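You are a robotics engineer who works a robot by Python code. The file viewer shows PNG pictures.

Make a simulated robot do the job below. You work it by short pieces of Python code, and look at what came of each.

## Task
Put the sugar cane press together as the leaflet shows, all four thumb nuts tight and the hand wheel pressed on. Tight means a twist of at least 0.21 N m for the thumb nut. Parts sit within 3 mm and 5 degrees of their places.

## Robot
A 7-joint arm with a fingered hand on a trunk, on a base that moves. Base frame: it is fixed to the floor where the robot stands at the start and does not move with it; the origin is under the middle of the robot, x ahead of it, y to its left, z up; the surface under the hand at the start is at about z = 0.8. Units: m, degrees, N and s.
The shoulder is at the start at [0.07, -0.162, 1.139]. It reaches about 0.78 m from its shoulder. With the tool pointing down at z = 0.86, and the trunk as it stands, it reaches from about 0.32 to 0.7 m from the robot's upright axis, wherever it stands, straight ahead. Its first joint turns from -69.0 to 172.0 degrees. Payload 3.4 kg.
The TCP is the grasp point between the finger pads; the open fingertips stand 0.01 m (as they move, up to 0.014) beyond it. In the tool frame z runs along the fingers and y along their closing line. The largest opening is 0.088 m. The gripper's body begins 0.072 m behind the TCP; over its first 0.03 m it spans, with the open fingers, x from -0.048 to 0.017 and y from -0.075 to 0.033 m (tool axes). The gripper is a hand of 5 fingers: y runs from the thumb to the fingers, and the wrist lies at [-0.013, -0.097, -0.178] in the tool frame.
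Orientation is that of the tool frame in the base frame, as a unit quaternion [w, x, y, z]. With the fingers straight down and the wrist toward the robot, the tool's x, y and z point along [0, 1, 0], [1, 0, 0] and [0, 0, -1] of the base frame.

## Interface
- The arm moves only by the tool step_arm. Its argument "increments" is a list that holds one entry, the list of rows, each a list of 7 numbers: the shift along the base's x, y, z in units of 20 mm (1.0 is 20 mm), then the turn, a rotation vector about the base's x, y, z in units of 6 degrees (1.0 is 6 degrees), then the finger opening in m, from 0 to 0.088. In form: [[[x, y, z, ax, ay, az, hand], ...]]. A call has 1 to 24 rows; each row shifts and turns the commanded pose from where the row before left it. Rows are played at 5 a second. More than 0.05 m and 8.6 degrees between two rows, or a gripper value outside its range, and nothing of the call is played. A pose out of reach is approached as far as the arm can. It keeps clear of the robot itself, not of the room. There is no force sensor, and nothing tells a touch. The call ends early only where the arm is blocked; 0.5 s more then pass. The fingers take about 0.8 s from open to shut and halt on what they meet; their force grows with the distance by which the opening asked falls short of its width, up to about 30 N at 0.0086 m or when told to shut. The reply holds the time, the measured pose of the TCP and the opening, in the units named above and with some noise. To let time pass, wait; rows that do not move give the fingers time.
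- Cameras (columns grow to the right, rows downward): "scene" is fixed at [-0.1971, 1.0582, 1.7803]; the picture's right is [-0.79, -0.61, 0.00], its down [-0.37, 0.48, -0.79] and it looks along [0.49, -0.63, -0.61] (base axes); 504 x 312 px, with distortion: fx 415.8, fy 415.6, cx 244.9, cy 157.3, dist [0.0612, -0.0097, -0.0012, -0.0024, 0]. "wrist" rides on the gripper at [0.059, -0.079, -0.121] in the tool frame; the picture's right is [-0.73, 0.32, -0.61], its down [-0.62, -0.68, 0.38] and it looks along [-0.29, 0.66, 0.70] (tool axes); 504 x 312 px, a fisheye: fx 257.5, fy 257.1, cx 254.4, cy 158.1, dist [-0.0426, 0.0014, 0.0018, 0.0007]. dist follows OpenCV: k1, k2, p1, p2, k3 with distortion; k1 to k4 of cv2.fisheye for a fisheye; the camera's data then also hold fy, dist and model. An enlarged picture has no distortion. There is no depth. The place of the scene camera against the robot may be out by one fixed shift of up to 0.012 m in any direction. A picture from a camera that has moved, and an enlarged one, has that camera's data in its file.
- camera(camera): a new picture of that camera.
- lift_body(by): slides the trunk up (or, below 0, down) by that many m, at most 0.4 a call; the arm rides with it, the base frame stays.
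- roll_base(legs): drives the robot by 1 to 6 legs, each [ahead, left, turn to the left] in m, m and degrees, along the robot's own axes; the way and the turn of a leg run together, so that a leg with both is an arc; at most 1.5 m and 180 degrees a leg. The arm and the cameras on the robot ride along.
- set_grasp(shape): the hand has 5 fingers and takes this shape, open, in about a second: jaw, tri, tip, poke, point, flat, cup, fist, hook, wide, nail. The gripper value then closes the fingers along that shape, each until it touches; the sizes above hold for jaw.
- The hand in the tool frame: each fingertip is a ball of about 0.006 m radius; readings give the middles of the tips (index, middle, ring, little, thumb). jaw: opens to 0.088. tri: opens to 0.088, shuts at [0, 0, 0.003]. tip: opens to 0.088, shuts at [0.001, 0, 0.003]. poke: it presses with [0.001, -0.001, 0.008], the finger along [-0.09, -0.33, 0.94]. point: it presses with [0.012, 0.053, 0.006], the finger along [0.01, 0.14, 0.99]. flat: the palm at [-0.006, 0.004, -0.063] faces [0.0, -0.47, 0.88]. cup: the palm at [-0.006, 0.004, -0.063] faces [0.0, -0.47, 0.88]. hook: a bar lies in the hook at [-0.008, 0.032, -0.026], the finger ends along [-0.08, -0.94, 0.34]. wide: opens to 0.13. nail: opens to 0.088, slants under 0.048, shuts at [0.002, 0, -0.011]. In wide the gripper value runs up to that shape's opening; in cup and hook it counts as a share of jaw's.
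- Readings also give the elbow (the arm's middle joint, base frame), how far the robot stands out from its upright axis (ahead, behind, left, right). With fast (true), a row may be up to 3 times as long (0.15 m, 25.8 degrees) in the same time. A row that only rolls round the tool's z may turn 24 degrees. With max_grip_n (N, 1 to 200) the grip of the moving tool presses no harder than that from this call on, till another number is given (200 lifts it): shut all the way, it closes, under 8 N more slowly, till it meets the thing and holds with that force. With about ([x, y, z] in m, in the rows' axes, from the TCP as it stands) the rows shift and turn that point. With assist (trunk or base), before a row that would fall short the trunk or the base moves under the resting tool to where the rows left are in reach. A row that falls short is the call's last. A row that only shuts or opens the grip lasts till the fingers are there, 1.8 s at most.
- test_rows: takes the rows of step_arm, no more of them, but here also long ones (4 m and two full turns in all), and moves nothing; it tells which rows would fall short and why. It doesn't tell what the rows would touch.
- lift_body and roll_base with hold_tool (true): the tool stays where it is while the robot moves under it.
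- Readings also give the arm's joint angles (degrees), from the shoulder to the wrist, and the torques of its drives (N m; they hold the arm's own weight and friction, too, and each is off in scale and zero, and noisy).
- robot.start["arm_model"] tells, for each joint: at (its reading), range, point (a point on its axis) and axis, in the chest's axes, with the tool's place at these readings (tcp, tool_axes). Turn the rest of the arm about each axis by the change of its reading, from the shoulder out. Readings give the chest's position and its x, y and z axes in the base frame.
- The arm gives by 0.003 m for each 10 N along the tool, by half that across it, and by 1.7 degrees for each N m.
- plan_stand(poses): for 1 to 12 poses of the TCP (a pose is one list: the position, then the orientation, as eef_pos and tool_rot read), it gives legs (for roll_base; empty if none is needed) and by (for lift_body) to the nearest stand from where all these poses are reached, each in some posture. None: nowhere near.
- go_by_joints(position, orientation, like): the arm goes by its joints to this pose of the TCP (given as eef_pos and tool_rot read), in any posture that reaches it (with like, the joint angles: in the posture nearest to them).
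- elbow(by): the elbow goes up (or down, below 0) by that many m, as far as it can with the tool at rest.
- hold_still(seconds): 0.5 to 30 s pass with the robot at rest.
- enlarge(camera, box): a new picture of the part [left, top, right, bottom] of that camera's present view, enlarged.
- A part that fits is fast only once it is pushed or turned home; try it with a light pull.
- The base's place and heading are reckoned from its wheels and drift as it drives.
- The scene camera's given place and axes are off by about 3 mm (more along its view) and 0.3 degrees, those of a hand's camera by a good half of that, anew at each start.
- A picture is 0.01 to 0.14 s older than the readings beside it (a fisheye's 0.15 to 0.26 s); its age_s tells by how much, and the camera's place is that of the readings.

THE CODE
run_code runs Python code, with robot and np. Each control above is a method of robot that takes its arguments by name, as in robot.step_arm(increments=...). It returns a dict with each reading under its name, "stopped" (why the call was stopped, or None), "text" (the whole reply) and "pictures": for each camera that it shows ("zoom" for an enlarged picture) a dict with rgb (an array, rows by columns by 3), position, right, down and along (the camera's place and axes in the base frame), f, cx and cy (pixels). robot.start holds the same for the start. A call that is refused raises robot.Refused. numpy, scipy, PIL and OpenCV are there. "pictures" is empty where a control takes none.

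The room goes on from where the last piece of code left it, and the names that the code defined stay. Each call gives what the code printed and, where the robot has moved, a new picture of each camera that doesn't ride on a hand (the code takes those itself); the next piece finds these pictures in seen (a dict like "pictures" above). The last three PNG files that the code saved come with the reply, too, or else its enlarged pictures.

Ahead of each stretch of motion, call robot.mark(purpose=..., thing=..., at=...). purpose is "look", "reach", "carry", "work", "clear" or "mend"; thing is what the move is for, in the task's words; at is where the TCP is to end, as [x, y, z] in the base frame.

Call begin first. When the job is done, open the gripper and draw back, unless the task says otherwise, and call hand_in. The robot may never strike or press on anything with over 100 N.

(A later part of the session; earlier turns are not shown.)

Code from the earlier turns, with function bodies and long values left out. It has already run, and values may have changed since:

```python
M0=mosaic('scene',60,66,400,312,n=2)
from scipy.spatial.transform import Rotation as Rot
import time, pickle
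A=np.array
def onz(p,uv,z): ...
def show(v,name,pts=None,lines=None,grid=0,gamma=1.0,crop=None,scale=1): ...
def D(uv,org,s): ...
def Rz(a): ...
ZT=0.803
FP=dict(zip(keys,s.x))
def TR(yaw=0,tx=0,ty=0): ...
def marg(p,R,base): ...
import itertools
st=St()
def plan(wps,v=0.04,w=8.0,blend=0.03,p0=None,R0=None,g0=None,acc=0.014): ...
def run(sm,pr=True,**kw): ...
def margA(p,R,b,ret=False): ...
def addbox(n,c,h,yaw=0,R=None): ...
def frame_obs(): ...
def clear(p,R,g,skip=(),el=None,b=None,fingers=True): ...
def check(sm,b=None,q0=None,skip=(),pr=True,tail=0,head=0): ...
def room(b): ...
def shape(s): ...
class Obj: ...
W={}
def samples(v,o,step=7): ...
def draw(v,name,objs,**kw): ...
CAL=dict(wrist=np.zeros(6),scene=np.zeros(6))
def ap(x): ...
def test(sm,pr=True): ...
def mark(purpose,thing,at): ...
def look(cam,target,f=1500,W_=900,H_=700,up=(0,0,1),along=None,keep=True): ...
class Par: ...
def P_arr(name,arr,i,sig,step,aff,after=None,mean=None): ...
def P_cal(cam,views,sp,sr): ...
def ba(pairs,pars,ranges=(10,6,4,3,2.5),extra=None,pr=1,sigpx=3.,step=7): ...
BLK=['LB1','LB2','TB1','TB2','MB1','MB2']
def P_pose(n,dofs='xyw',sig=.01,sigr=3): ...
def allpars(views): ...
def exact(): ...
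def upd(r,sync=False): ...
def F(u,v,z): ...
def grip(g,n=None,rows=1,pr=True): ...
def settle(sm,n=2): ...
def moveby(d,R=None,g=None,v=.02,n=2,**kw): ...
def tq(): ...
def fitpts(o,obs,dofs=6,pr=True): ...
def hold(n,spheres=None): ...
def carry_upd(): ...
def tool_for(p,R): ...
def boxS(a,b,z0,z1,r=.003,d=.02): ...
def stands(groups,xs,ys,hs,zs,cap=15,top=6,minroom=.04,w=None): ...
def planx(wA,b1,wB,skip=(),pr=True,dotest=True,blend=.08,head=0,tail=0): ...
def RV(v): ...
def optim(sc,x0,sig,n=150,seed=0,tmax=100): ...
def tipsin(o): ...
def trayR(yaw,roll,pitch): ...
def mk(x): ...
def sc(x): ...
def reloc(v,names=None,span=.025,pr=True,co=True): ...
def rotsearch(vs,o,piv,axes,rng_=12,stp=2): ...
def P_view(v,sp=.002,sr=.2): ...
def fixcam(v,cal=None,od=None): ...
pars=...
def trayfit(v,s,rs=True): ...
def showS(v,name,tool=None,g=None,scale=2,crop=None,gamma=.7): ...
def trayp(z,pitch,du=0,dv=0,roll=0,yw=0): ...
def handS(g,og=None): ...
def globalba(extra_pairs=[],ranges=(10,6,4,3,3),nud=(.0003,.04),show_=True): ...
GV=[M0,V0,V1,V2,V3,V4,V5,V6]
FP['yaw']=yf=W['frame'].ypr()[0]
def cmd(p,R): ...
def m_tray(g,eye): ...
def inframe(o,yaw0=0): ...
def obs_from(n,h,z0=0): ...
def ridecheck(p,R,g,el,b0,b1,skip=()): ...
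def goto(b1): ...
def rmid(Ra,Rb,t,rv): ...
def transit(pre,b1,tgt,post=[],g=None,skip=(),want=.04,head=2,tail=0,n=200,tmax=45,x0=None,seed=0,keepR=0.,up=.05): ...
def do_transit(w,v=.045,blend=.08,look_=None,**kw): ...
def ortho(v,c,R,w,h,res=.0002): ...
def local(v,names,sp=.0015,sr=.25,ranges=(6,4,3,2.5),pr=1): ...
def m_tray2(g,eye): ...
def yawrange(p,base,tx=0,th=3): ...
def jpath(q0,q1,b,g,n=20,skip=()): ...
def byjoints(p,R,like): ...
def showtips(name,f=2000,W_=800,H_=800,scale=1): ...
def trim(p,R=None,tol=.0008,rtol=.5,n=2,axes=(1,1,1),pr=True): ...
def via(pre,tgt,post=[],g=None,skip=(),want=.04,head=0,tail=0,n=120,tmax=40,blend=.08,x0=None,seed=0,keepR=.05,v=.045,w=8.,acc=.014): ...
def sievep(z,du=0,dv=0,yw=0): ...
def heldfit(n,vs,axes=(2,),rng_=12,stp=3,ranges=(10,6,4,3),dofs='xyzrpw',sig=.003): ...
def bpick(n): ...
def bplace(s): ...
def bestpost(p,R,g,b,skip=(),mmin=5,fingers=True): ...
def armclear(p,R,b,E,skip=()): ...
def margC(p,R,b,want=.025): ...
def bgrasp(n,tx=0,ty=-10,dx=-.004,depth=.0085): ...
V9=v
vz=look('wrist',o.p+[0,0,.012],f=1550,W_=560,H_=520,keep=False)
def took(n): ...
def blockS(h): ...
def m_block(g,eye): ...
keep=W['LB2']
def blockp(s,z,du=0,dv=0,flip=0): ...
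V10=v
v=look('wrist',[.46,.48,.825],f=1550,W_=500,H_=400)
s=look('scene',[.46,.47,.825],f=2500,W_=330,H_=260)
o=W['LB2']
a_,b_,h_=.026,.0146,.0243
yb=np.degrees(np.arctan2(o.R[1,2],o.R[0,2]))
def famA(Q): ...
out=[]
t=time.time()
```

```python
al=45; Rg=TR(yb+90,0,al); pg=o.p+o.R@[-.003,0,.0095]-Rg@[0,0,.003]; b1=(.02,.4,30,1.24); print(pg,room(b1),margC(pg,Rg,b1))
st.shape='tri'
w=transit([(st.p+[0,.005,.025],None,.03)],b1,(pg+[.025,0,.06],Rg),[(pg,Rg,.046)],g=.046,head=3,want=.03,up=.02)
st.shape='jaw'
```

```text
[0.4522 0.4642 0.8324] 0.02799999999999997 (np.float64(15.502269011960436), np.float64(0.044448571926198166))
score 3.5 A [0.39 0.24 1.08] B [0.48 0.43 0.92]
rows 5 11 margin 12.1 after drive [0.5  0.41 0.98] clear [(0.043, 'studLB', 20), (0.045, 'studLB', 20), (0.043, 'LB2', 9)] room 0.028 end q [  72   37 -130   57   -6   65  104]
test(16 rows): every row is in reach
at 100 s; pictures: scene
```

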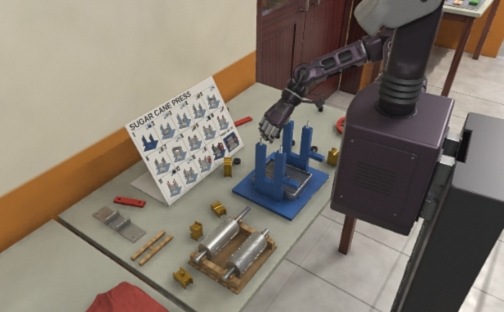

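```python
LEGS=A([[0.265,-0.42],[0.31,-0.417],[0.265,-0.465],[0.228,0.572],[0.273,0.574],[0.226,0.617]])
st.shape='tri'; out=[]
for b in itertools.product((-.02,0,.02,.04,.06),(.28,.31,.34,.37,.4),(20,30,40,50),(1.2,1.24,1.28)):
    if room(b)<.035: continue
    m1,c1=margC(pg,Rg,b); m2,c2=margC(pg+[.025,0,.06],Rg,b)
    if m1<5: continue
    out.append((round(min(m1,15)+min(m2,15)+min(c1,c2,.05)*500-abs(b[2]-10)*.05-b[0]*20,1),b,int(m1),round(c1,3),int(m2),round(room(b),3)))
out.sort(reverse=True); print(out[:4]); b1=out[0][1]
w=transit([(st.p+[0,.005,.025],None,.03)],b1,(pg+[.025,0,.06],Rg),[(pg,Rg,.046)],g=.046,head=3,want=.035,up=.02,x0=st.x)
st.shape='jaw'
```

```text
[(np.float64(50.5), (0.06, 0.31, 20, 1.24), 15, np.float64(0.044), 16, np.float64(0.049)), (np.float64(50.5), (0.06, 0.31, 20, 1.2), 15, np.float64(0.044), 17, np.float64(0.049)), (np.float64(50.5), (0.06, 0.28, 20, 1.2), 16, np.float64(0.044), 17, np.float64(0.075)), (np.float64(50.4), (0.04, 0.34, 30, 1.24), 21, np.float64(0.044), 18, np.float64(0.037))]
score 0.6 A [0.37 0.26 1.08] B [0.5  0.33 0.97]
rows 6 14 margin 11.9 after drive [0.52 0.24 0.98] clear [(0.048, 'studLF', 20), (0.046, 'studLB', 20), (0.049, 'LB2', 9)] room 0.049 end q [  68   15 -120   49  -16   62  117]
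test(20 rows): every row is in reach
at 100 s; pictures: scene
```

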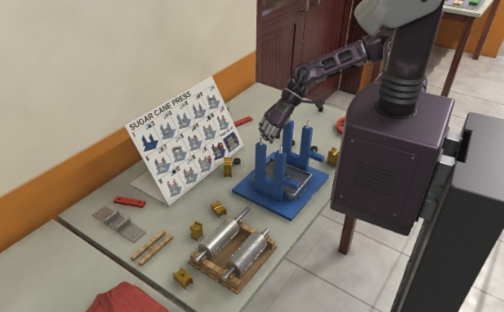

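```python
b1=(.04,.34,30,1.24); st.shape='tri'
w=transit([(st.p+[0,.005,.025],None,.03)],b1,(pg+[.025,0,.06],Rg),[(pg,Rg,.046)],g=.046,head=3,want=.035,up=.02,x0=st.x,n=120)
mark('mend','lower bearing block',pg)
run(plan(w[0],blend=.03),pr=False); shape('tri'); goto(b1)
sm=plan(w[2],blend=.08); m,c=check(sm)
if test(sm) and c>.02:
    run(settle(sm))
    v=look('wrist',o.p+[0,0,0],f=900,W_=1000,H_=800); reloc(v,['LB2','LB1','TB1','FT','frame'],span=.015); draw(v,'a.png',list(W.values()))
```

```text
score 0.7 A [0.44 0.23 1.12] B [0.53 0.4  1.01]
rows 6 12 margin 11.9 after drive [0.58 0.35 1.02] clear [(0.062, 'studLB', 20), (0.081, 'studLB', 20), (0.064, 'LB2', 9)] room 0.037 end q [  71   32 -126   58   -8   60  110]
test(18 rows): every row is in reach
tri 0.0878 [[0.0083, 0.0505, 0.0024], [-0.0073, 0.0509, 0.0027], [-0.0213, -0.0054, -0.0441], [-0.0309, -0.0065, -0.0474], [-0.0008, -0.05, 0.0009]]
t 104.2 p [0.5769 0.3619 1.1165] dp [0. 0. 0.] dr [0. 0. 0.] w 0.0877 q [ 110   66 -124   96  -50   52  104] el [0.44 0.08 1.37] base [ 0.042  0.342 30.479  1.335] 
t 105.9 p [0.5755 0.3606 1.0232] dp [0. 0. 0.] dr [0. 0. 0.] w 0.0877 q [ 111   66 -126   96  -49   52  104] el [0.44 0.08 1.28] base [ 0.041  0.343 30.479  1.239] 
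rows 11 margin 15.2 end q [  80   37 -126   64  -10   62  116] clear [(0.031, 'LB2', 9, 10), (0.037, 'LB2', 9, 9), (0.053, 'LB2', 9, 8)]
test(11 rows): every row is in reach
t 108.7 p [0.4783 0.4647 0.8903] dp [ 1.1  0.5 -2.2] dr [ 0.2 -0.1 -0.2] w 0.0457 q [  77   38 -120   65  -16   63  119] el [0.47 0.22 1.17] base [ 0.041  0.344 30.479  1.238] 
ba n 239 median |r| 0.73 px inl 0.78
reloc shift mm [-2.9 -5.2 -0. ] deg -0.74
at 109 s; pictures: scene, a.png
```

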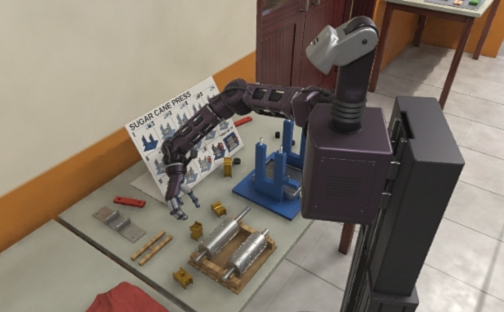

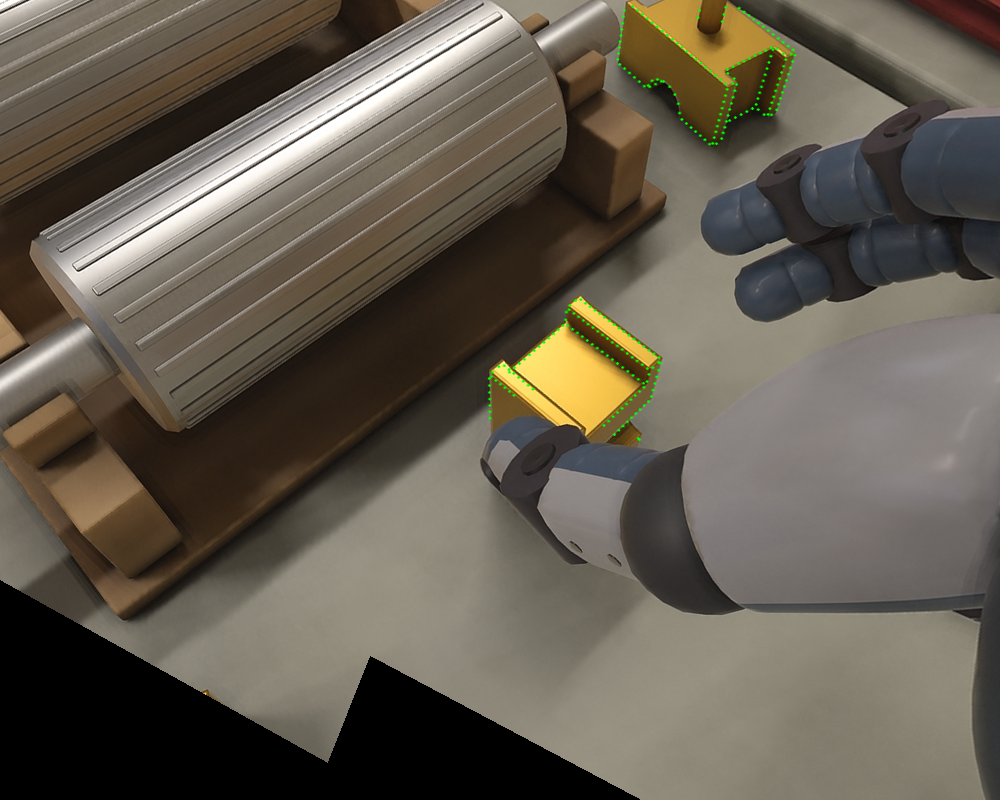

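```python
Rp=TR(yf+90,0,-45); print([[(round(c[0]*1000),c[2]) for z in(.175,.185,.19,.195) for c in[clear(F(du,.085,z+.0095)-Rp@[0,0,.003],Rp,.027)]] for du in(0.002,.004)])
pg=o.p+o.R@[.003,0,.0095]-Rg@[0,0,.003]; print(pg,clear(pg,Rg,.042,skip=('LB2',)),clear(pg,Rg,.042))
sm=plan([(pg+[.016,0,.02],Rg,.046),(pg,Rg,.044,.01)],blend=.015); check(sm)
if test(sm):
    run(settle(sm,1)); trim(pg,None,tol=.0015,n=1); grip(0.,20)
    hold('LB2'); print(tipsin(o)[[0,1,4]].tolist())
    moveby([0,0,.02],v=.01,n=4); carry_upd()
    v=look('wrist',o.p,f=1400,W_=800,H_=700); s=look('scene',o.p,f=2500,W_=300,H_=250)
    heldfit('LB2',[v,s],axes=(2,1),rng_=6,stp=2); print(o,tipsin(o)[[0,1,4]].tolist()); draw(v,'a.png',[o],gamma=.8); draw(s,'b.png',[o],gamma=.8,scale=3,step=3)
```

```text
[[(1, 28), (6, 25), (8, 25), (11, 9)], [(1, 28), (4, 25), (7, 25), (9, 9)]]
[0.4522 0.4642 0.8264] (0.01005025253169414, 'table', 17) (0.0059000000000000346, 'LB2', 20)
rows 6 margin 18.1 end q [  70   31 -125   56   -9   61  110] clear [(0.007, 'LB2', 4, 2), (0.007, 'LB2', 20, 5), (0.007, 'LB2', 4, 3)]
test(6 rows): every row is in reach
t 110.6 p [0.4514 0.4653 0.8239] dp [-0.8  1.1 -2.5] dr [0.2 0.2 0.1] w 0.0449 q [  67   32 -118   55  -15   62  113] el [0.46 0.24 1.12] base [ 0.037  0.344 29.742  1.238] 
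trim 0 err mm [ 1.08 -0.21  1.87] 
t 113.1 p [0.4532 0.4644 0.8283] dp [ 0.2  1.3 -0.6] dr [0.2 0.3 0.1] w 0.0224 q [  68   32 -118   56  -16   62  113] el [0.46 0.24 1.12] base [ 0.037  0.344 29.742  1.238] 
tips [[0.0078, 0.0182, 0.0044], [-0.008, 0.0194, 0.0031], [-0.021, -0.0057, -0.0496], [-0.0294, -0.0067, -0.0564], [0.0001, -0.0173, 0.0019]]
in hand [ 8.2332 -0.1251  9.7015] [ 179.9  -44.8 -179.7]
[[-3.5, 18.3, 4.0], [6.8, 19.6, 16.1], [0.3, -17.2, 11.3]]
t 114.6 p [0.4539 0.4642 0.8493] dp [0.9 1.1 0.4] dr [0.2 0.2 0.1] w 0.022 q [  71   35 -119   62  -16   60  116] el [0.47 0.23 1.14] base [ 0.037  0.344 29.742  1.238] 
turned (np.float64(-2.0), np.float64(-2.0))
ba n 381 median |r| 0.71 px inl 0.82
in hand [ 9.163  -1.3886  9.0603] [ 177.3  -44.8 -177.6]
p=[0.4412 0.4617 0.8494] ypr=[-84.4   88.51 -90.27] [[-2.9, 19.4, 4.6], [7.4, 20.7, 16.7], [1.8, -16.1, 11.2]]
at 115 s; pictures: scene, a.png, b.png
```

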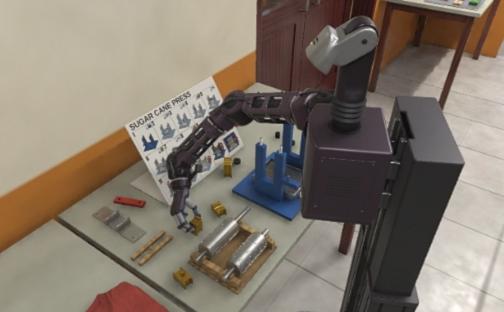

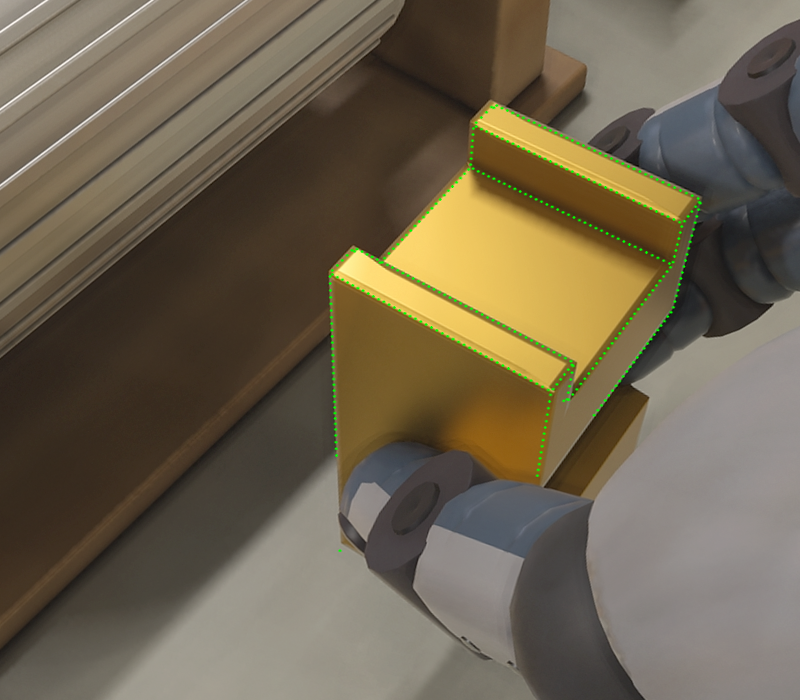

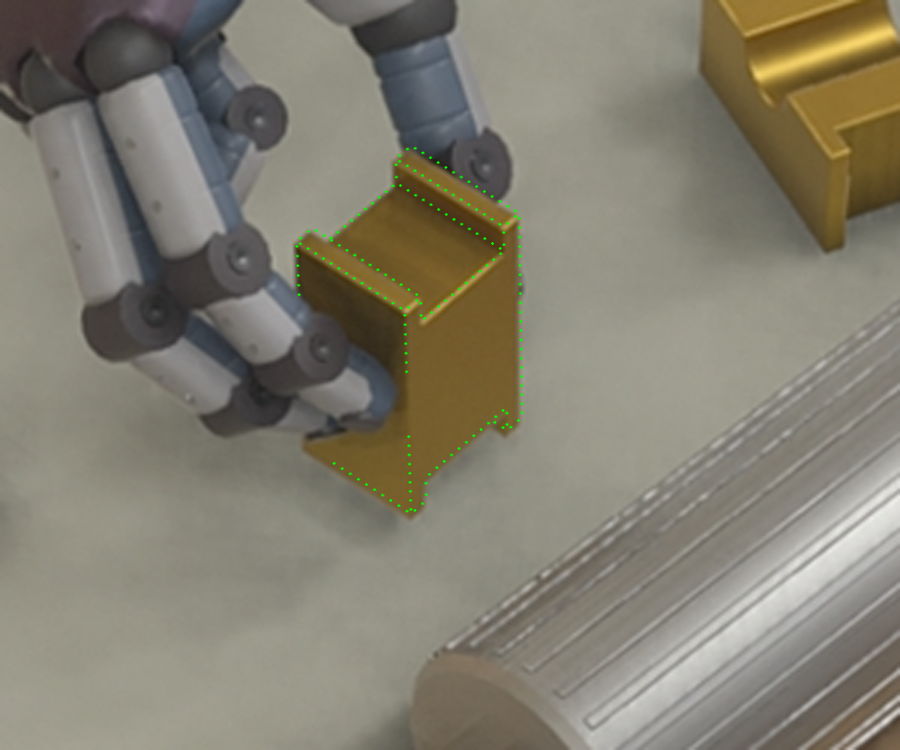

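```python
b1=(-.07,.39,12,1.32); tgt=blockp(1,.245); print(tgt[1][:,2],margA(*tgt,b1,True),margA(*blockp(1,.19),b1,True))
w=transit([(st.p+[.005,0,.03],None,0)],b1,tgt,[(*blockp(1,.19),0)],g=0,head=2,tail=2,want=.025,up=.08,n=200)
```

```text
[ 0.7026  0.0623 -0.7089] (np.float64(19.5), [21, 98, -57, 125, -17, 4, 30], [0.1, -0.05, 1.34]) None
score 3.3 A [0.48 0.44 0.91] B [0.39 0.29 1.03]
rows 9 10 margin 18.4 after drive [0.38 0.35 0.99] clear [(0.028, 'studLB', 71), (0.087, 'studLB', 34), (0.074, 'studLF', 23)] room 0.039 end q [-28  53  16 118 -94  43  82]
test(19 rows): every row is in reach
at 115 s; pictures: scene
```

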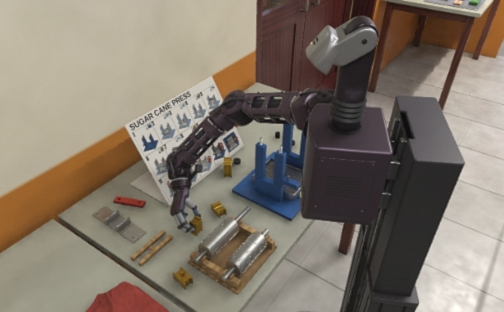

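```python
mark('carry','lower bearing block',F(0,.085,.2))
run(plan(w[0],blend=.05,v=.035,w=7,acc=.01)); goto(b1); print(st.r['gripper_width'])
sm=plan(w[2],blend=.08,v=.035,w=7,acc=.01); m,c=check(sm,tail=2)
if test(sm) and c>.015 and st.r['gripper_width']>.018:
    run(settle(sm)); carry_upd()
    v=look('wrist',F(0,.085,.23),f=1200,W_=1100,H_=1000); s=look('scene',F(0,.085,.23),f=2500,W_=350,H_=350)
    reloc(v,[n for n in W if n not in('LB2','sieve','tray')],span=.015); draw(v,'a.png',list(W.values()),gamma=.8)
```

```text
t 117.4 p [0.4788 0.4437 0.9092] dp [ 0.8  1.1 -1.2] dr [0.2 0.2 0. ] w 0.0219 q [ 100   51 -137  108  -56   16  128] el [0.47 0.15 1.25] base [ 0.036  0.344 29.742  1.234] 
t 119.0 p [0.4795 0.4437 0.9942] dp [0. 0. 0.] dr [0. 0. 0.] w 0.0219 q [ 100   51 -137  108  -55   16  127] el [0.47 0.15 1.34] base [ 0.037  0.343 29.742  1.32 ] 
t 120.8 p [0.3805 0.3471 0.996 ] dp [0. 0. 0.] dr [0. 0. 0.] w 0.0217 q [ 100   51 -137  108  -55   16  127] el [0.28 0.06 1.34] base [-0.072  0.387 12.142  1.32 ] 
0.0217
rows 10 margin -1.2 end q None clear [(0.007, 'studLB', 63, 7), (0.029, 'studLB', 64, 6), (0.049, 'studLF', 22, 5)]
test(10 rows): every row is in reach
at 121 s; pictures: scene
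```

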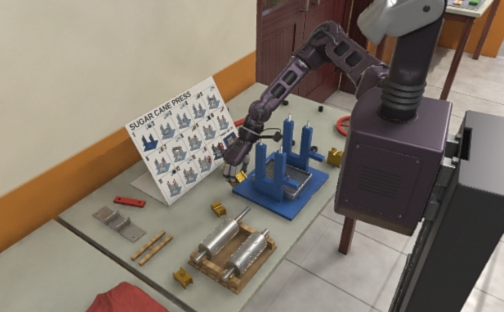

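```python
p1,R1=blockp(1,.275); p2,R2=blockp(1,.245)
sm=plan([(A([.385,.29,1.075]),rmid(st.R,R1,.6,[0,0,0]),0),(p1,R1,0),(p2,R2,0)],blend=.04,v=.035,w=7,acc=.01); m,c=check(sm,tail=2)
if test(sm) and c>.015:
    run(settle(sm)); carry_upd()
    v=look('wrist',F(0,.085,.23),f=1200,W_=1100,H_=1000); s=look('scene',F(0,.085,.23),f=2500,W_=350,H_=350)
    reloc(v,[n for n in W if n not in('LB2','sieve','tray')],span=.015); draw(v,'a.png',list(W.values()),gamma=.8)
```

```text
rows 11 margin -1.5 end q None clear [(0.032, 'studLB', 63, 8), (0.036, 'studLB', 63, 7), (0.044, 'studLB', 63, 6)]
test(11 rows): every row is in reach
t 124.2 p [0.3797 0.1891 1.0601] dp [ 0.2 -0.   0.9] dr [0.  0.1 0. ] w 0.0216 q [ 104   98 -132  125  -80   14   89] el [ 0.08 -0.07  1.3 ] base [-0.073  0.386 12.142  1.326] 
ba n 786 median |r| 0.67 px inl 0.75
reloc shift mm [3.8 0.1 0. ] deg 0.57
at 124 s; pictures: scene, a.png
```

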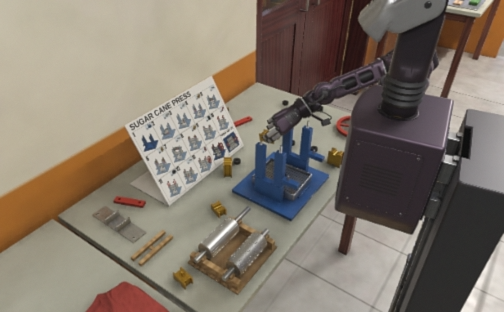

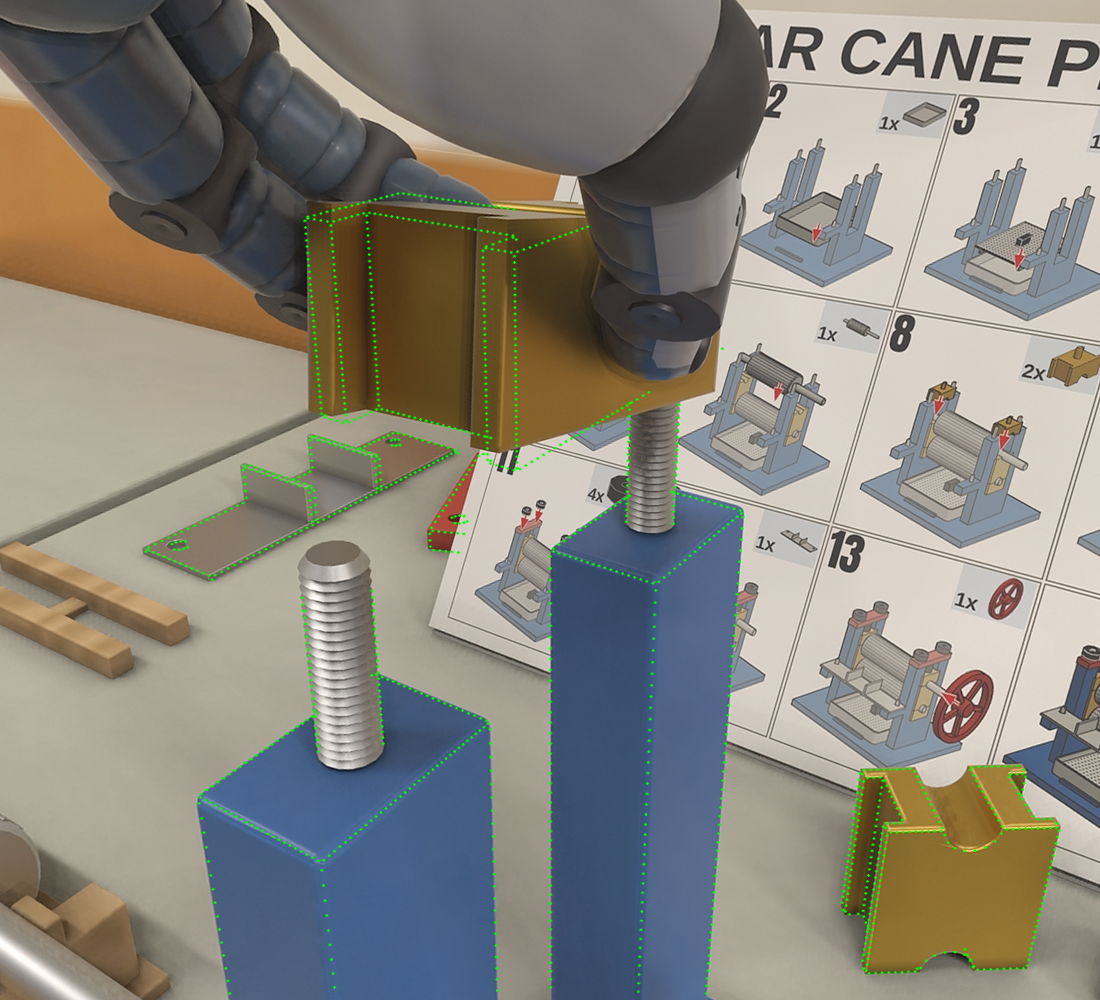

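```python
V11=v; V11['objs']=[W[n] for n in('frame','MB1','FT')]; GV.append(V11)
local(v,['frame','MB1'])
def binfo(n,s_):
    o=W[n]; Rf=W['frame'].R; d=(o.p-F(0,s_*W['frame'].s['sv'],0))@Rf*1000; e=Rot.from_matrix(Rf.T@o.R).as_euler('ZYX',degrees=True); print(n,'u,v,z',d.round(2),'ypr',e.round(2),'tips',tipsin(o)[[0,1,4]].tolist()); return d,e
heldfit('LB2',[v,s],axes=(2,1),rng_=12,stp=2,ranges=(12,8,6,4,3)); binfo('LB2',1)
draw(v,'a.png',[o,W['frame']],gamma=.8,crop=[180,150,800,650]); draw(s,'b.png',[o,W['frame']],gamma=.8,scale=3,step=3,crop=[50,30,300,270])
```

```text
ba n 602 median |r| 0.50 px inl 0.93
nudge [-0.4 -0.2  1.1 -1.6 -0.4  0.1]
turned (np.float64(-2.0), np.float64(2.0))
ba n 316 median |r| 0.56 px inl 0.87
in hand [12.4974 -2.4177  8.6715] [ 169.8  -53.2 -172. ]
LB2 u,v,z [  1.31  -1.19 243.77] ypr [-2.41  8.87 -3.48] tips [[-2.6, 21.0, 9.2], [6.1, 18.4, 21.6], [3.0, -15.2, 12.1]]
at 124 s; pictures: a.png, b.png
```

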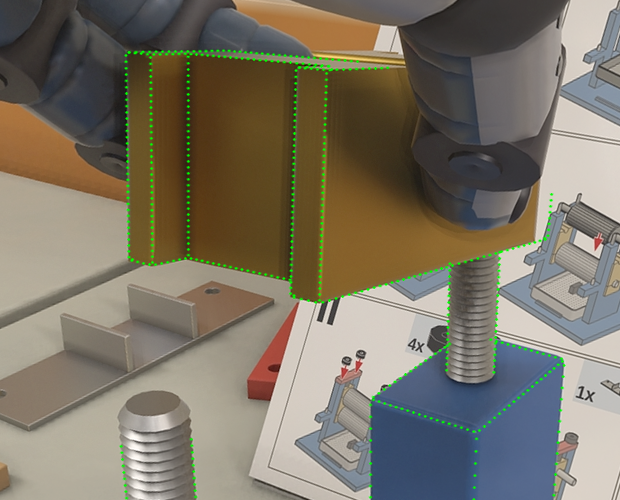

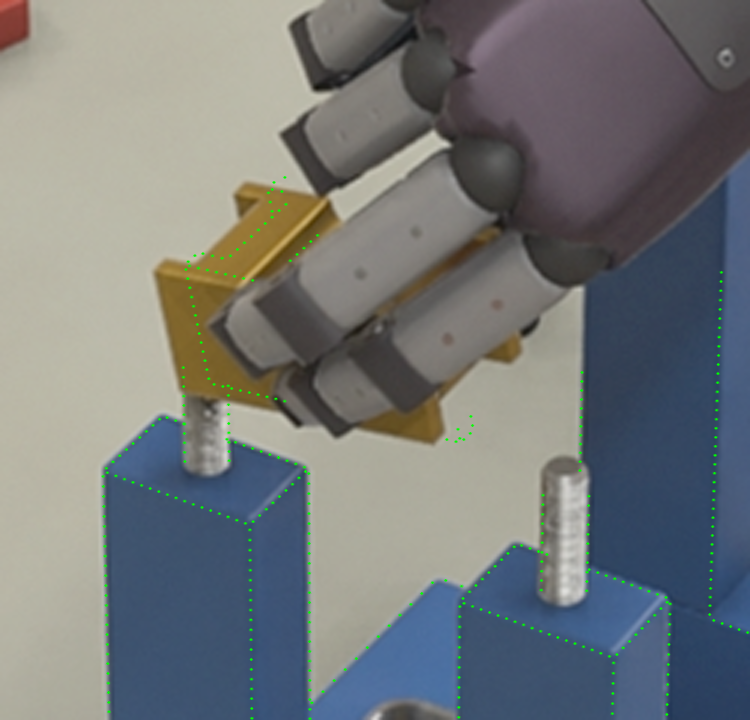

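```python
fitpts(o,[(v,X,A(uv)) for X,uv in(((-a_,b_,h_),(307,203)),((-a_,b_,0),(309,412)),((-a_,-b_,0),(503,452)),((-a_,-b_,h_),(507,218)),((a_,-b_,0),(715,391)))]+[(s,X,D(uv,(50,30),3)) for X,uv in(((a_,b_,h_),(156,265)),((a_,b_,0),(181,391)),((a_,-b_,h_),(246,183)),((-a_,b_,0),(432,443)),((-a_,-b_,0),(521,355)))]); binfo('LB2',1)
heldfit('LB2',[v,s],axes=(),ranges=(4,3,2.5)); binfo('LB2',1)
draw(v,'a.png',[o,W['frame']],gamma=.8,crop=[180,150,800,650]); s['hand']=None; draw(s,'b.png',[o],gamma=.8,scale=3,step=3,crop=[50,30,300,270])
```

```text
p=[0.3835 0.1897 1.0437] ypr=[ 1.39  9.58 -3.62] rms 2.6
LB2 u,v,z [  4.08   1.56 242.37] ypr [-0.97  9.58 -3.62] tips [[-5.1, 18.2, 10.1], [3.4, 15.2, 22.5], [-0.5, -18.2, 12.8]]
ba n 297 median |r| 0.84 px inl 0.73
in hand [12.566  -1.3125 10.0852] [ 169.6  -54.5 -172.7]
LB2 u,v,z [  2.21  -0.03 242.74] ypr [-1.83 10.08 -4.1 ] tips [[-3.6, 19.7, 10.2], [4.8, 16.8, 22.7], [1.5, -16.7, 12.8]]
at 124 s; pictures: a.png, b.png
```

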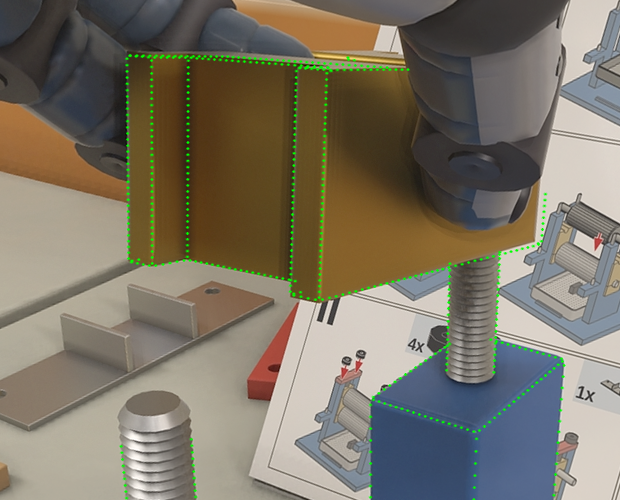

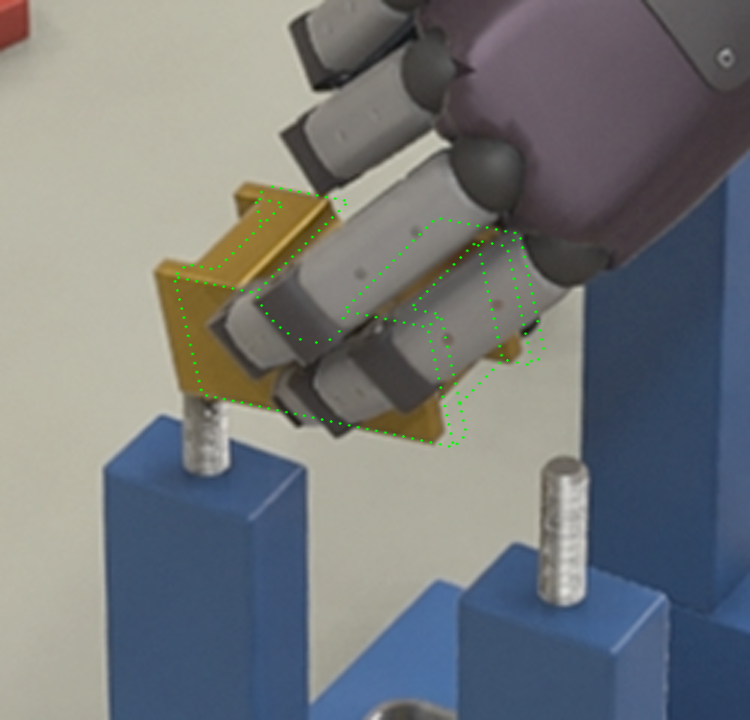

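```python
_geo=Obj.geo
def geo2(o,eye,s=None,p=None,R=None):
    E,B=_geo(o,eye,s,p,R); k=getattr(o,'k',None)
    if k is not None: c=o.p+o.R@[0,0,o.s['h']/2]; E=c+(E-c)*(1+k[0])
    return E,B
Obj.geo=geo2
def fit2(n,v,s,ranges=(4,3,2.5,2.5),pr=1):
    "held part from both cameras; its size in the near view is left free"
    o=W[n]; o.k=np.zeros(1); near=Obj(o.fn,o.s,o.p,R=o.R); near.p=o.p; near.k=np.zeros(1); pars=P_pose(n,'xyzrpw',.003,3)
    for q in pars:
        q.aff=lambda v_,q_:True; q.set=(lambda f:lambda x:(f(x),setattr(near,'R',o.R)))(q.set)
    pars+=[P_arr('k',near.k,0,.02,1e-4,lambda v_,q_:q_ is near),P_arr('k2',o.k,0,.01,1e-4,lambda v_,q_:q_ is o)]
    ba([(v,near),(s,o),(s,o)],pars,ranges=ranges,step=5,pr=pr); print('k',near.k.round(3),o.k.round(3)); o.k=None; hold(n)
def scenehand(s,m=.0005):
    Sx=handS(st.r['gripper_width']); s['hand']=np.c_[st.mp+Sx[:,:3]@st.mR.T,Sx[:,3]+m]
fitpts(o,[(v,X,A(uv)) for X,uv in(((-a_,b_,h_),(307,203)),((-a_,b_,0),(309,412)),((-a_,-b_,0),(503,452)),((-a_,-b_,h_),(507,218)),((a_,-b_,0),(715,391)))]+[(s,X,D(uv,(50,30),3)) for X,uv in(((a_,b_,h_),(156,265)),((a_,b_,0),(181,391)),((a_,-b_,h_),(246,183)),((-a_,b_,0),(432,443)),((-a_,-b_,0),(521,355)))])
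scenehand(s); fit2('LB2',v,s); binfo('LB2',1)
draw(v,'a.png',[o],gamma=.8,crop=[280,170,760,480]); draw(s,'b.png',[o],gamma=.8,scale=3,step=3,crop=[80,70,250,200])
p1,R1=cmd(*blockp(1,.217)); print([(round(c[0]*1000),c[1:]) for z in(.217,.205,.2,.195,.19) for c in[clear(*blockp(1,z),.027,skip=('tray',)) ]]); h=st.held; st.held=np.zeros((0,4)); print([(round(c[0]*1000),c[1:]) for z in(.217,.205,.2,.195,.19) for c in[clear(*blockp(1,z),.027) ]]); st.held=h
```

```text
p=[0.3835 0.1897 1.0437] ypr=[ 1.39  9.58 -3.62] rms 2.6
ba n 547 median |r| 0.49 px inl 0.84
k [0.031] [0.004]
in hand [10.7152  0.2115 12.5663] [ 169.9  -53.4 -172.2]
LB2 u,v,z [  5.21   1.62 242.31] ypr [-2.29  9.04 -3.43] tips [[-6.5, 18.0, 9.9], [2.1, 15.4, 22.2], [-1.1, -18.2, 12.8]]
[(9, ('studLF', 39)), (-2, ('postLB', 63)), (-2, ('postLB', 63)), (-2, ('postLB', 63)), (-2, ('postLB', 63))]
[(18, ('studLF', 3)), (12, ('postLF', 4)), (10, ('postLF', 4)), (10, ('postLF', 3)), (9, ('studLF', 13))]
at 124 s; pictures: a.png, b.png
```

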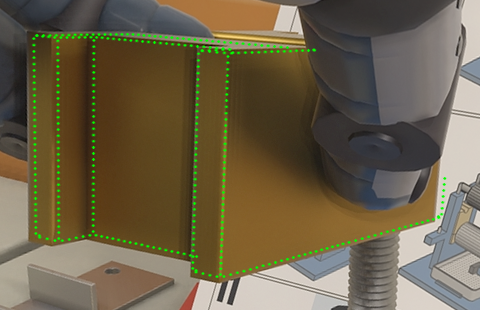

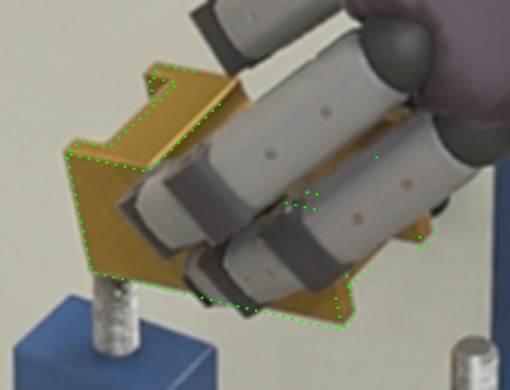

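```python
p0,R0=cmd(*blockp(1,.241,.0005)); p1,R1=cmd(*blockp(1,.217,.0005))
sm=plan([(p0,R1,0),(p1,R1,0,.008)],w=5,blend=.004)
def lookpair(s_,z=.215,f=1550,Ww=900,Hh=800):
    v=look('wrist',F(0,s_*.085,z),f=f,W_=Ww,H_=Hh); s=look('scene',F(0,s_*.085,z),f=2500,W_=260,H_=240); scenehand(s)
    local(v,['frame'],pr=0); ba([(s,W['frame'])],P_view(s,.0005,.03),ranges=(3,2.5),pr=0); return v,s
if test(sm):
    run(settle(sm)); carry_upd(); v,s=lookpair(1)
    rotsearch([v,s],o,st.mp,[o.R[:,2],o.R[:,1]],6,1.5); fit2('LB2',v,s,ranges=(8,6,4,3,2.5)); binfo('LB2',1)
    draw(v,'a.png',[o,W['frame']],gamma=.8,step=10); draw(s,'b.png',[o],gamma=.8,scale=4,step=4,crop=[30,20,230,200])
```

```text
test(8 rows): every row is in reach
t 126.6 p [0.3768 0.187  1.0342] dp [0.7 0.8 0.8] dr [-0.1 -0.1  0. ] w 0.0217 q [ 108   98 -148  121   22    9  -24] el [ 0.08 -0.07  1.29] base [-0.07   0.382 12.712  1.324] 
turned (np.float64(1.5), np.float64(1.5))
ba n 552 median |r| 0.64 px inl 0.80
k [0.029] [0.003]
in hand [11.5615 -0.3839 11.5088] [ 169.9  -55.5 -173.3]
LB2 u,v,z [ -0.23   0.04 216.8 ] ypr [ 1.02  1.79 -1.09] tips [[-6.4, 18.3, 9.3], [2.6, 16.1, 21.6], [-0.5, -17.7, 12.6]]
at 127 s; pictures: scene, a.png, b.png
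```

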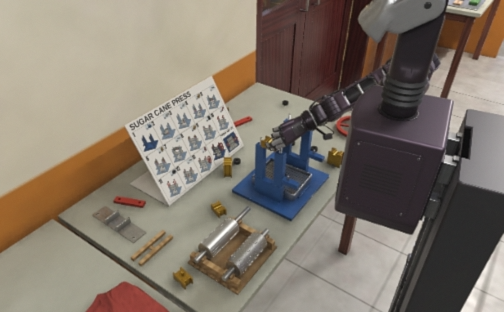

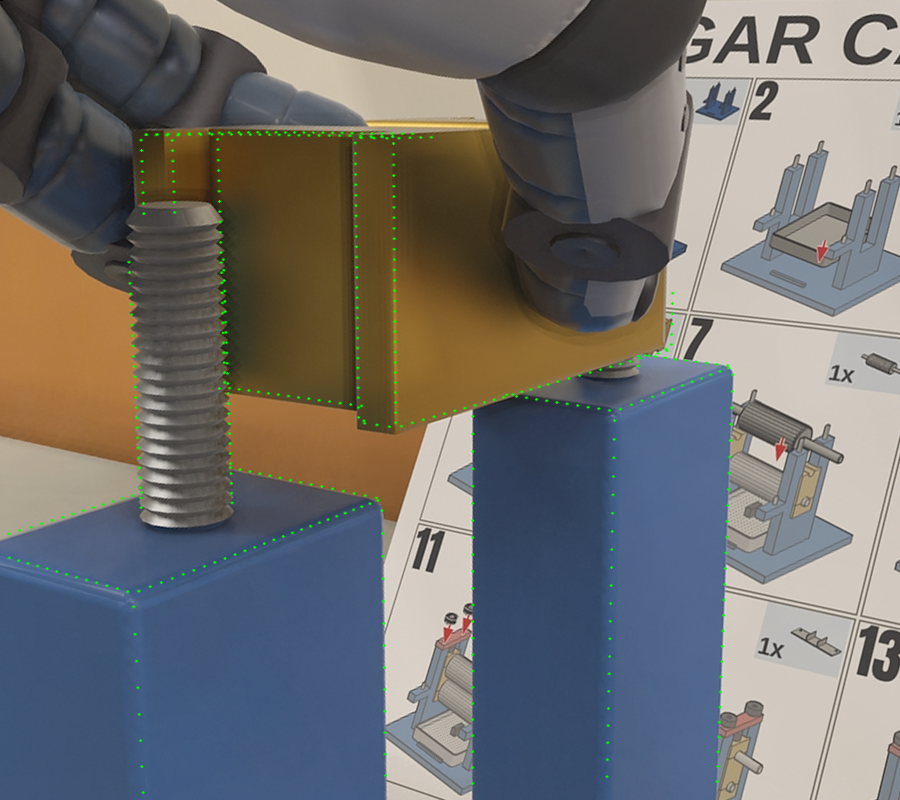

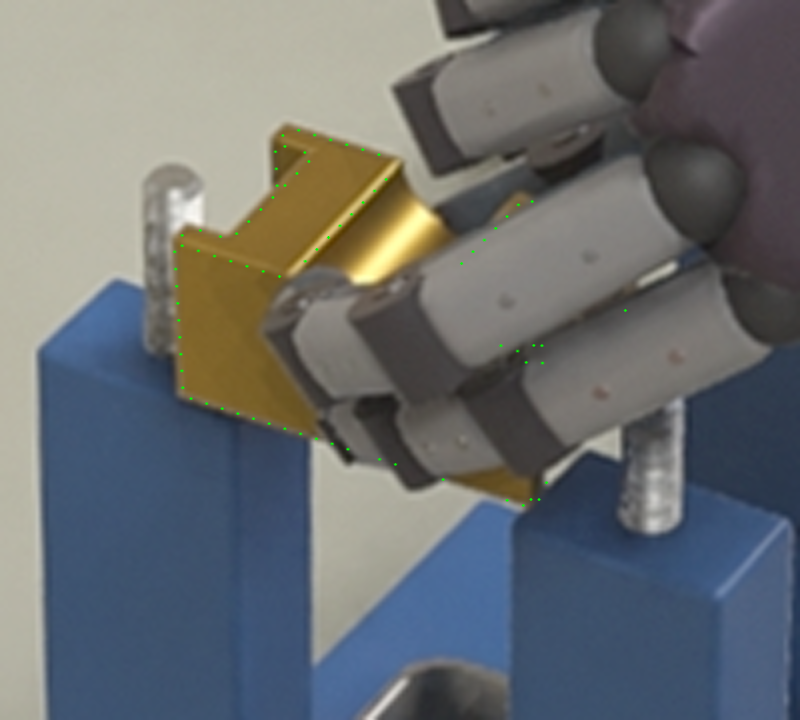

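```python
_NC={}
def geo3(o,eye,s=None,p=None,R=None):
    el=(eye-o.p)@o.R; E,B=o.fn(type('o',(),o.s),el); E=A(E,float); rho=o.s.get('rho',0)
    if rho:
        key=(o.fn.__name__,o.s.get('kind'),len(E))
        if key not in _NC:
            N1=np.zeros((len(E),3)); N2=N1.copy(); lo=A([b[0] for b in B]); hi=A([b[1] for b in B])
            for i,e in enumerate(E):
                d=np.abs(e[1]-e[0]); ax=d.argmax()
                if d[ax]<1e-6 or d.sum()-d[ax]>1e-7: continue
                k=[j for j in range(3) if j!=ax]; best=None
                for t in(.5,.85,.15):
                    m=e[0]*(1-t)+e[1]*t; occ=[]
                    for s1 in(1,-1):
                        for s2 in(1,-1):
                            q=m.copy(); q[k[0]]+=s1*2e-4; q[k[1]]+=s2*2e-4
                            if ((q>lo)&(q<hi)).all(1).any(): occ.append((s1,s2))
                    if len(occ)==1: best=occ[0]; break
                if best: N1[i,k[0]]=-best[0]; N2[i,k[1]]=-best[1]
            _NC[key]=(N1,N2)
        N1,N2=_NC[key]; w=el-E.mean(1); a=(w*N1).sum(1); b=(w*N2).sum(1); L=np.hypot(a,b)+1e-12
        sil=(a>0)!=(b>0); m=np.where(sil[:,None],(np.abs(b)[:,None]*N1+np.abs(a)[:,None]*N2)/L[:,None],(N1+N2)*.7071)
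        E=E+(rho*(m-N1-N2))[:,None]; o.crease=(a>0)&(b>0)
    E=E@o.R.T+o.p; k=getattr(o,'k',None)
    if k is not None: c=o.p+o.R@[0,0,o.s['h']/2]; E=c+(E-c)*(1+k[0])
    return E,B
Obj.geo=geo3
_samples=samples
def samples(v,o,step=7):
    idx,ts,uv,n=_samples(v,o,step)
    if o.s.get('rho') and len(idx):
        o.geo(v['position']); wide=o.s['rho']*v['f']/np.linalg.norm(o.p-v['position'])>2.5
        k=~o.crease[idx]|((np.arange(len(idx))%4==0) if wide else True); idx,ts,uv,n=idx[k],ts[k],uv[k],n[k]
    return idx,ts,uv,n
for n in BLK: W[n].s['rho']=.0007
W['frame'].s['rho']=.0012
V12=v; S12=s; vz['objs']=[c2]; vz['cam']='wrist'
prs=[(w,q) for w in GV+[vz] for q in w['objs'] if 'ai' in q.s or q is W['frame']]+[(V12,W['frame'])]
keep=W['LB2']; W['LB2']=c2; keepT=(W.pop('tray'),W.pop('sieve'))
def P_sh(names,keys,sig):
    ds=[W[n].s for n in names]; out=[]
    for k in keys:
        def set_(x,k=k):
            for d in ds: d[k]=x
        out.append(Par(names[0]+':'+k,lambda k=k:ds[0][k],set_,sig,1e-5,lambda v,q:any(q.s is d for d in ds)))
    return out
pars=sum([P_pose(n,'xyw',.002,1) for n in BLK+['frame']],[])+P_sh(BLK,['a','b','ai','bi','gr','gd'],.0005)+P_sh(BLK,['rho'],.0002)+P_sh(['LB1','LB2'],['h'],.001)+P_sh(['MB1','MB2'],['h'],.001)+P_sh(['TB1','TB2'],['h'],.001)+P_sh(['frame'],['bu','bv','bt','sv','pw','ui','uo','sill','top','su','au','aw','az','at','pu','sr'],.0007)+P_sh(['frame'],['rho'],.0003)
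for w in GV+[vz,V12]:
    if w.get('cam')=='wrist': pars+=P_view(w,*w.get('loose',(.001,.15)))
pars+=P_cal('scene',GV,.006,.3)
t=time.time(); ba(prs,pars,ranges=(4,3,3,2.5)); W['LB2']=keep; W['tray'],W['sieve']=keepT
for n in('frame','LB1','MB1','TB1'): print(n,{k:round(a*1000,2) for k,a in W[n].s.items()})
print(W['frame'],time.time()-t)
```

```text
Traceback (most recent call last):
  File "code102", line 39, in <module>
    prs=[(w,q) for w in GV+[vz] for q in w['objs'] if 'ai' in q.s or q is W['frame']]+[(V12,W['frame'])]
                                                              ^^^
AttributeError: 'numpy.float64' object has no attribute 's'
at 127 s; pictures: none, as the robot has not moved
```

```python
lb2c=[q for q in V9['objs'] if q.s is W['LB2'].s][0]; vz['objs']=[lb2c]
prs=[(w,q) for w in GV+[vz] for q in w['objs'] if 'ai' in q.s or q is W['frame']]+[(V12,W['frame'])]
keep=W['LB2']; W['LB2']=lb2c; keepT=(W.pop('tray'),W.pop('sieve'))
def P_sh(names,keys,sig):
    ds=[W[n].s for n in names]; out=[]
    for k in keys:
        def set_(x,k=k):
            for d in ds: d[k]=x
        out.append(Par(names[0]+':'+k,lambda k=k:ds[0][k],set_,sig,1e-5,lambda v,q:any(q.s is d for d in ds)))
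    return out
try:
    pars=sum([P_pose(n,'xyw',.002,1) for n in BLK+['frame']],[])+P_sh(BLK,['a','b','ai','bi','gr','gd'],.0005)+P_sh(BLK,['rho'],.0002)+P_sh(['LB1','LB2'],['h'],.001)+P_sh(['MB1','MB2'],['h'],.001)+P_sh(['TB1','TB2'],['h'],.001)+P_sh(['frame'],['bu','bv','bt','sv','pw','ui','uo','sill','top','su','au','aw','az','at','pu','sr'],.0007)+P_sh(['frame'],['rho'],.0003)
    for w in GV+[vz,V12]:
        if w.get('cam')=='wrist': pars+=P_view(w,*w.get('loose',(.001,.15)))
    pars+=P_cal('scene',GV,.006,.3)
    t=time.time(); ba(prs,pars,ranges=(4,3,3,2.5))
finally:
    W['LB2']=keep; W['tray'],W['sieve']=keepT
for n in('frame','LB1','MB1','TB1'): print(n,{k:round(float(a)*1000,2) for k,a in W[n].s.items()})
print(W['frame'],time.time()-t,CAL['scene']*1000)
FP['yaw']=yf=W['frame'].ypr()[0]; frame_obs()
v,s=V12,S12; fixcam(s); ba([(s,W['frame'])],P_view(s,.0005,.03),ranges=(3,2.5),pr=0); o=W['LB2']
fit2('LB2',v,s,ranges=(10,8,6,4,3,2.5)); binfo('LB2',1)
ba([(v,o),(s,o),(s,o),(s,o)],P_pose('LB2','xyzrpw',.003,3),ranges=(10,6,4,3,2.5),step=5); binfo('LB2',1)
draw(v,'a.png',[o,W['frame']],gamma=.8,step=8,crop=[100,80,760,620])
```

```text
ba n 5896 median |r| 0.38 px inl 0.92
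frame {'bu': 119.65, 'bv': 135.0, 'bt': 13.03, 'sv': 85.13, 'pw': 9.87, 'ui': 20.76, 'uo': 51.9, 'sill': 79.07, 'top': 209.94, 'stud': 235.63, 'su': 36.07, 'au': 107.95, 'aw': 9.72, 'az': 116.92, 'at': 16.87, 'pu': 69.98, 'pz': 132.54, 'rf': 90.01, 'rb': 90.6, 'rl': 38.9, 'rz': 17.07, 'sr': 3.89, 'pr': 3.87, 'rho': 1.02}
LB1 {'a': 26.06, 'b': 14.71, 'ai': 20.08, 'bi': 10.48, 'h': 24.63, 'gr': 8.77, 'gd': 8.27, 'kind': 0.0, 'pr': 4.0, 'rho': 0.54}
MB1 {'a': 26.06, 'b': 14.71, 'ai': 20.08, 'bi': 10.48, 'h': 57.64, 'gr': 8.77, 'gd': 8.27, 'kind': 1000.0, 'pr': 4.0, 'rho': 0.54}
TB1 {'a': 26.06, 'b': 14.71, 'ai': 20.08, 'bi': 10.48, 'h': 24.95, 'gr': 8.77, 'gd': 8.27, 'kind': 2000.0, 'pr': 4.0, 'rho': 0.54}
p=[0.3833 0.1027 0.8013] ypr=[2.42 0.   0.  ] 12.899758100509644 [ 0.4301 -1.1371  0.0436 -0.9802 -1.3597 -2.8705]
ba n 432 median |r| 0.50 px inl 0.88
k [0.011] [0.004]
in hand [11.2905  0.2197 11.4403] [ 171.8  -55.  -175.2]
LB2 u,v,z [ -0.37   0.77 217.1 ] ypr [ 1.97  1.12 -0.79] tips [[-6.0, 17.9, 8.9], [3.0, 15.6, 21.2], [-0.7, -18.3, 12.4]]
ba n 450 median |r| 0.59 px inl 0.85
LB2 u,v,z [ -0.36   0.82 217.02] ypr [ 1.82  0.85 -0.36] tips [[-6.0, 17.9, 8.9], [3.1, 15.7, 21.1], [-0.6, -18.2, 12.6]]
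at 127 s; pictures: a.png
```

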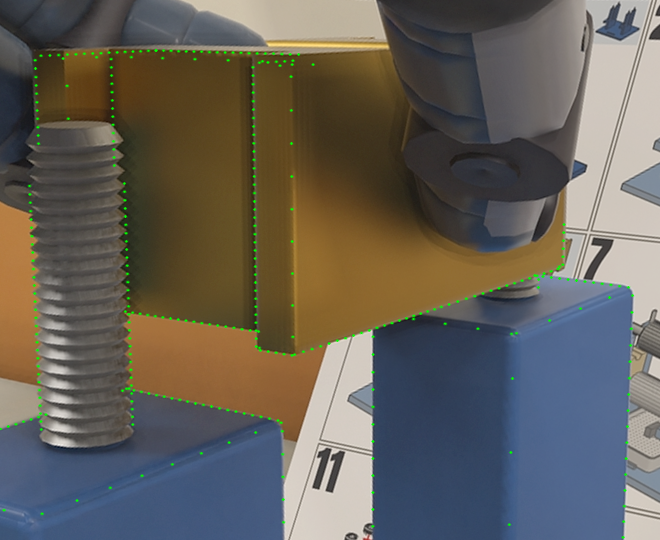

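```python
def measure(n,s_,z=None,ranges=(8,5,3,2.5),rs=False,pr=0,f=1550,Ww=900,Hh=800):
    o=W[n]; carry_upd(); z=(o.p[2]-ZT) if z is None else z
    v,s=lookpair(s_,z,f,Ww,Hh)
    if rs: rotsearch([v,s],o,st.mp,[o.R[:,2],o.R[:,1]],6,1.5)
    ba([(v,o),(s,o),(s,o),(s,o)],P_pose(n,'xyzrpw',.002,2),ranges=ranges,step=5,pr=pr)
    st.hp=(o.p-st.mp)@st.mR; st.hR=st.mR.T@o.R; st.held=np.c_[st.hp+st.hs[:,:3]@st.hR.T,st.hs[:,3]]; st.v,st.s=v,s
    return binfo(n,s_)
def nudge(p,R,gain=1.,n=3):
    d=(p-st.mp)*gain; e=Rot.from_matrix(R@st.mR.T).as_rotvec(degrees=True)*gain; m0=st.mp.copy(); R0=st.mR.copy()
    run(settle([(st.p+d,RV(e)@st.R,st.g)],n),pr=False); print('asked',(d*1000).round(2),e.round(2),'got',((st.mp-m0)*1000).round(2),Rot.from_matrix(st.mR@R0.T).as_rotvec(degrees=True).round(2),'q',st.q.round())
hold('LB2'); nudge(*blockp(1,.214)); d,e=measure('LB2',1); draw(st.v,'a.png',[o,W['frame']],gamma=.8,step=8,crop=[100,80,760,620])
```

```text
in hand [11.3436  0.2708 11.4936] [ 172.   -54.7 -175. ]
asked [ 0.12 -0.84 -3.07] [ 0.41 -0.83 -1.82] got [ 1.08 -2.08 -5.02] [ 0.95 -0.7  -1.87] q [ 105.   96. -148.  121.   49.   11.  -51.]
LB2 u,v,z [  0.99  -0.9  211.89] ypr [-1.43 -0.62  0.64] tips [[-6.5, 17.5, 9.1], [2.9, 15.6, 21.2], [-0.1, -18.4, 12.8]]
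at 128 s; pictures: scene, a.png
```

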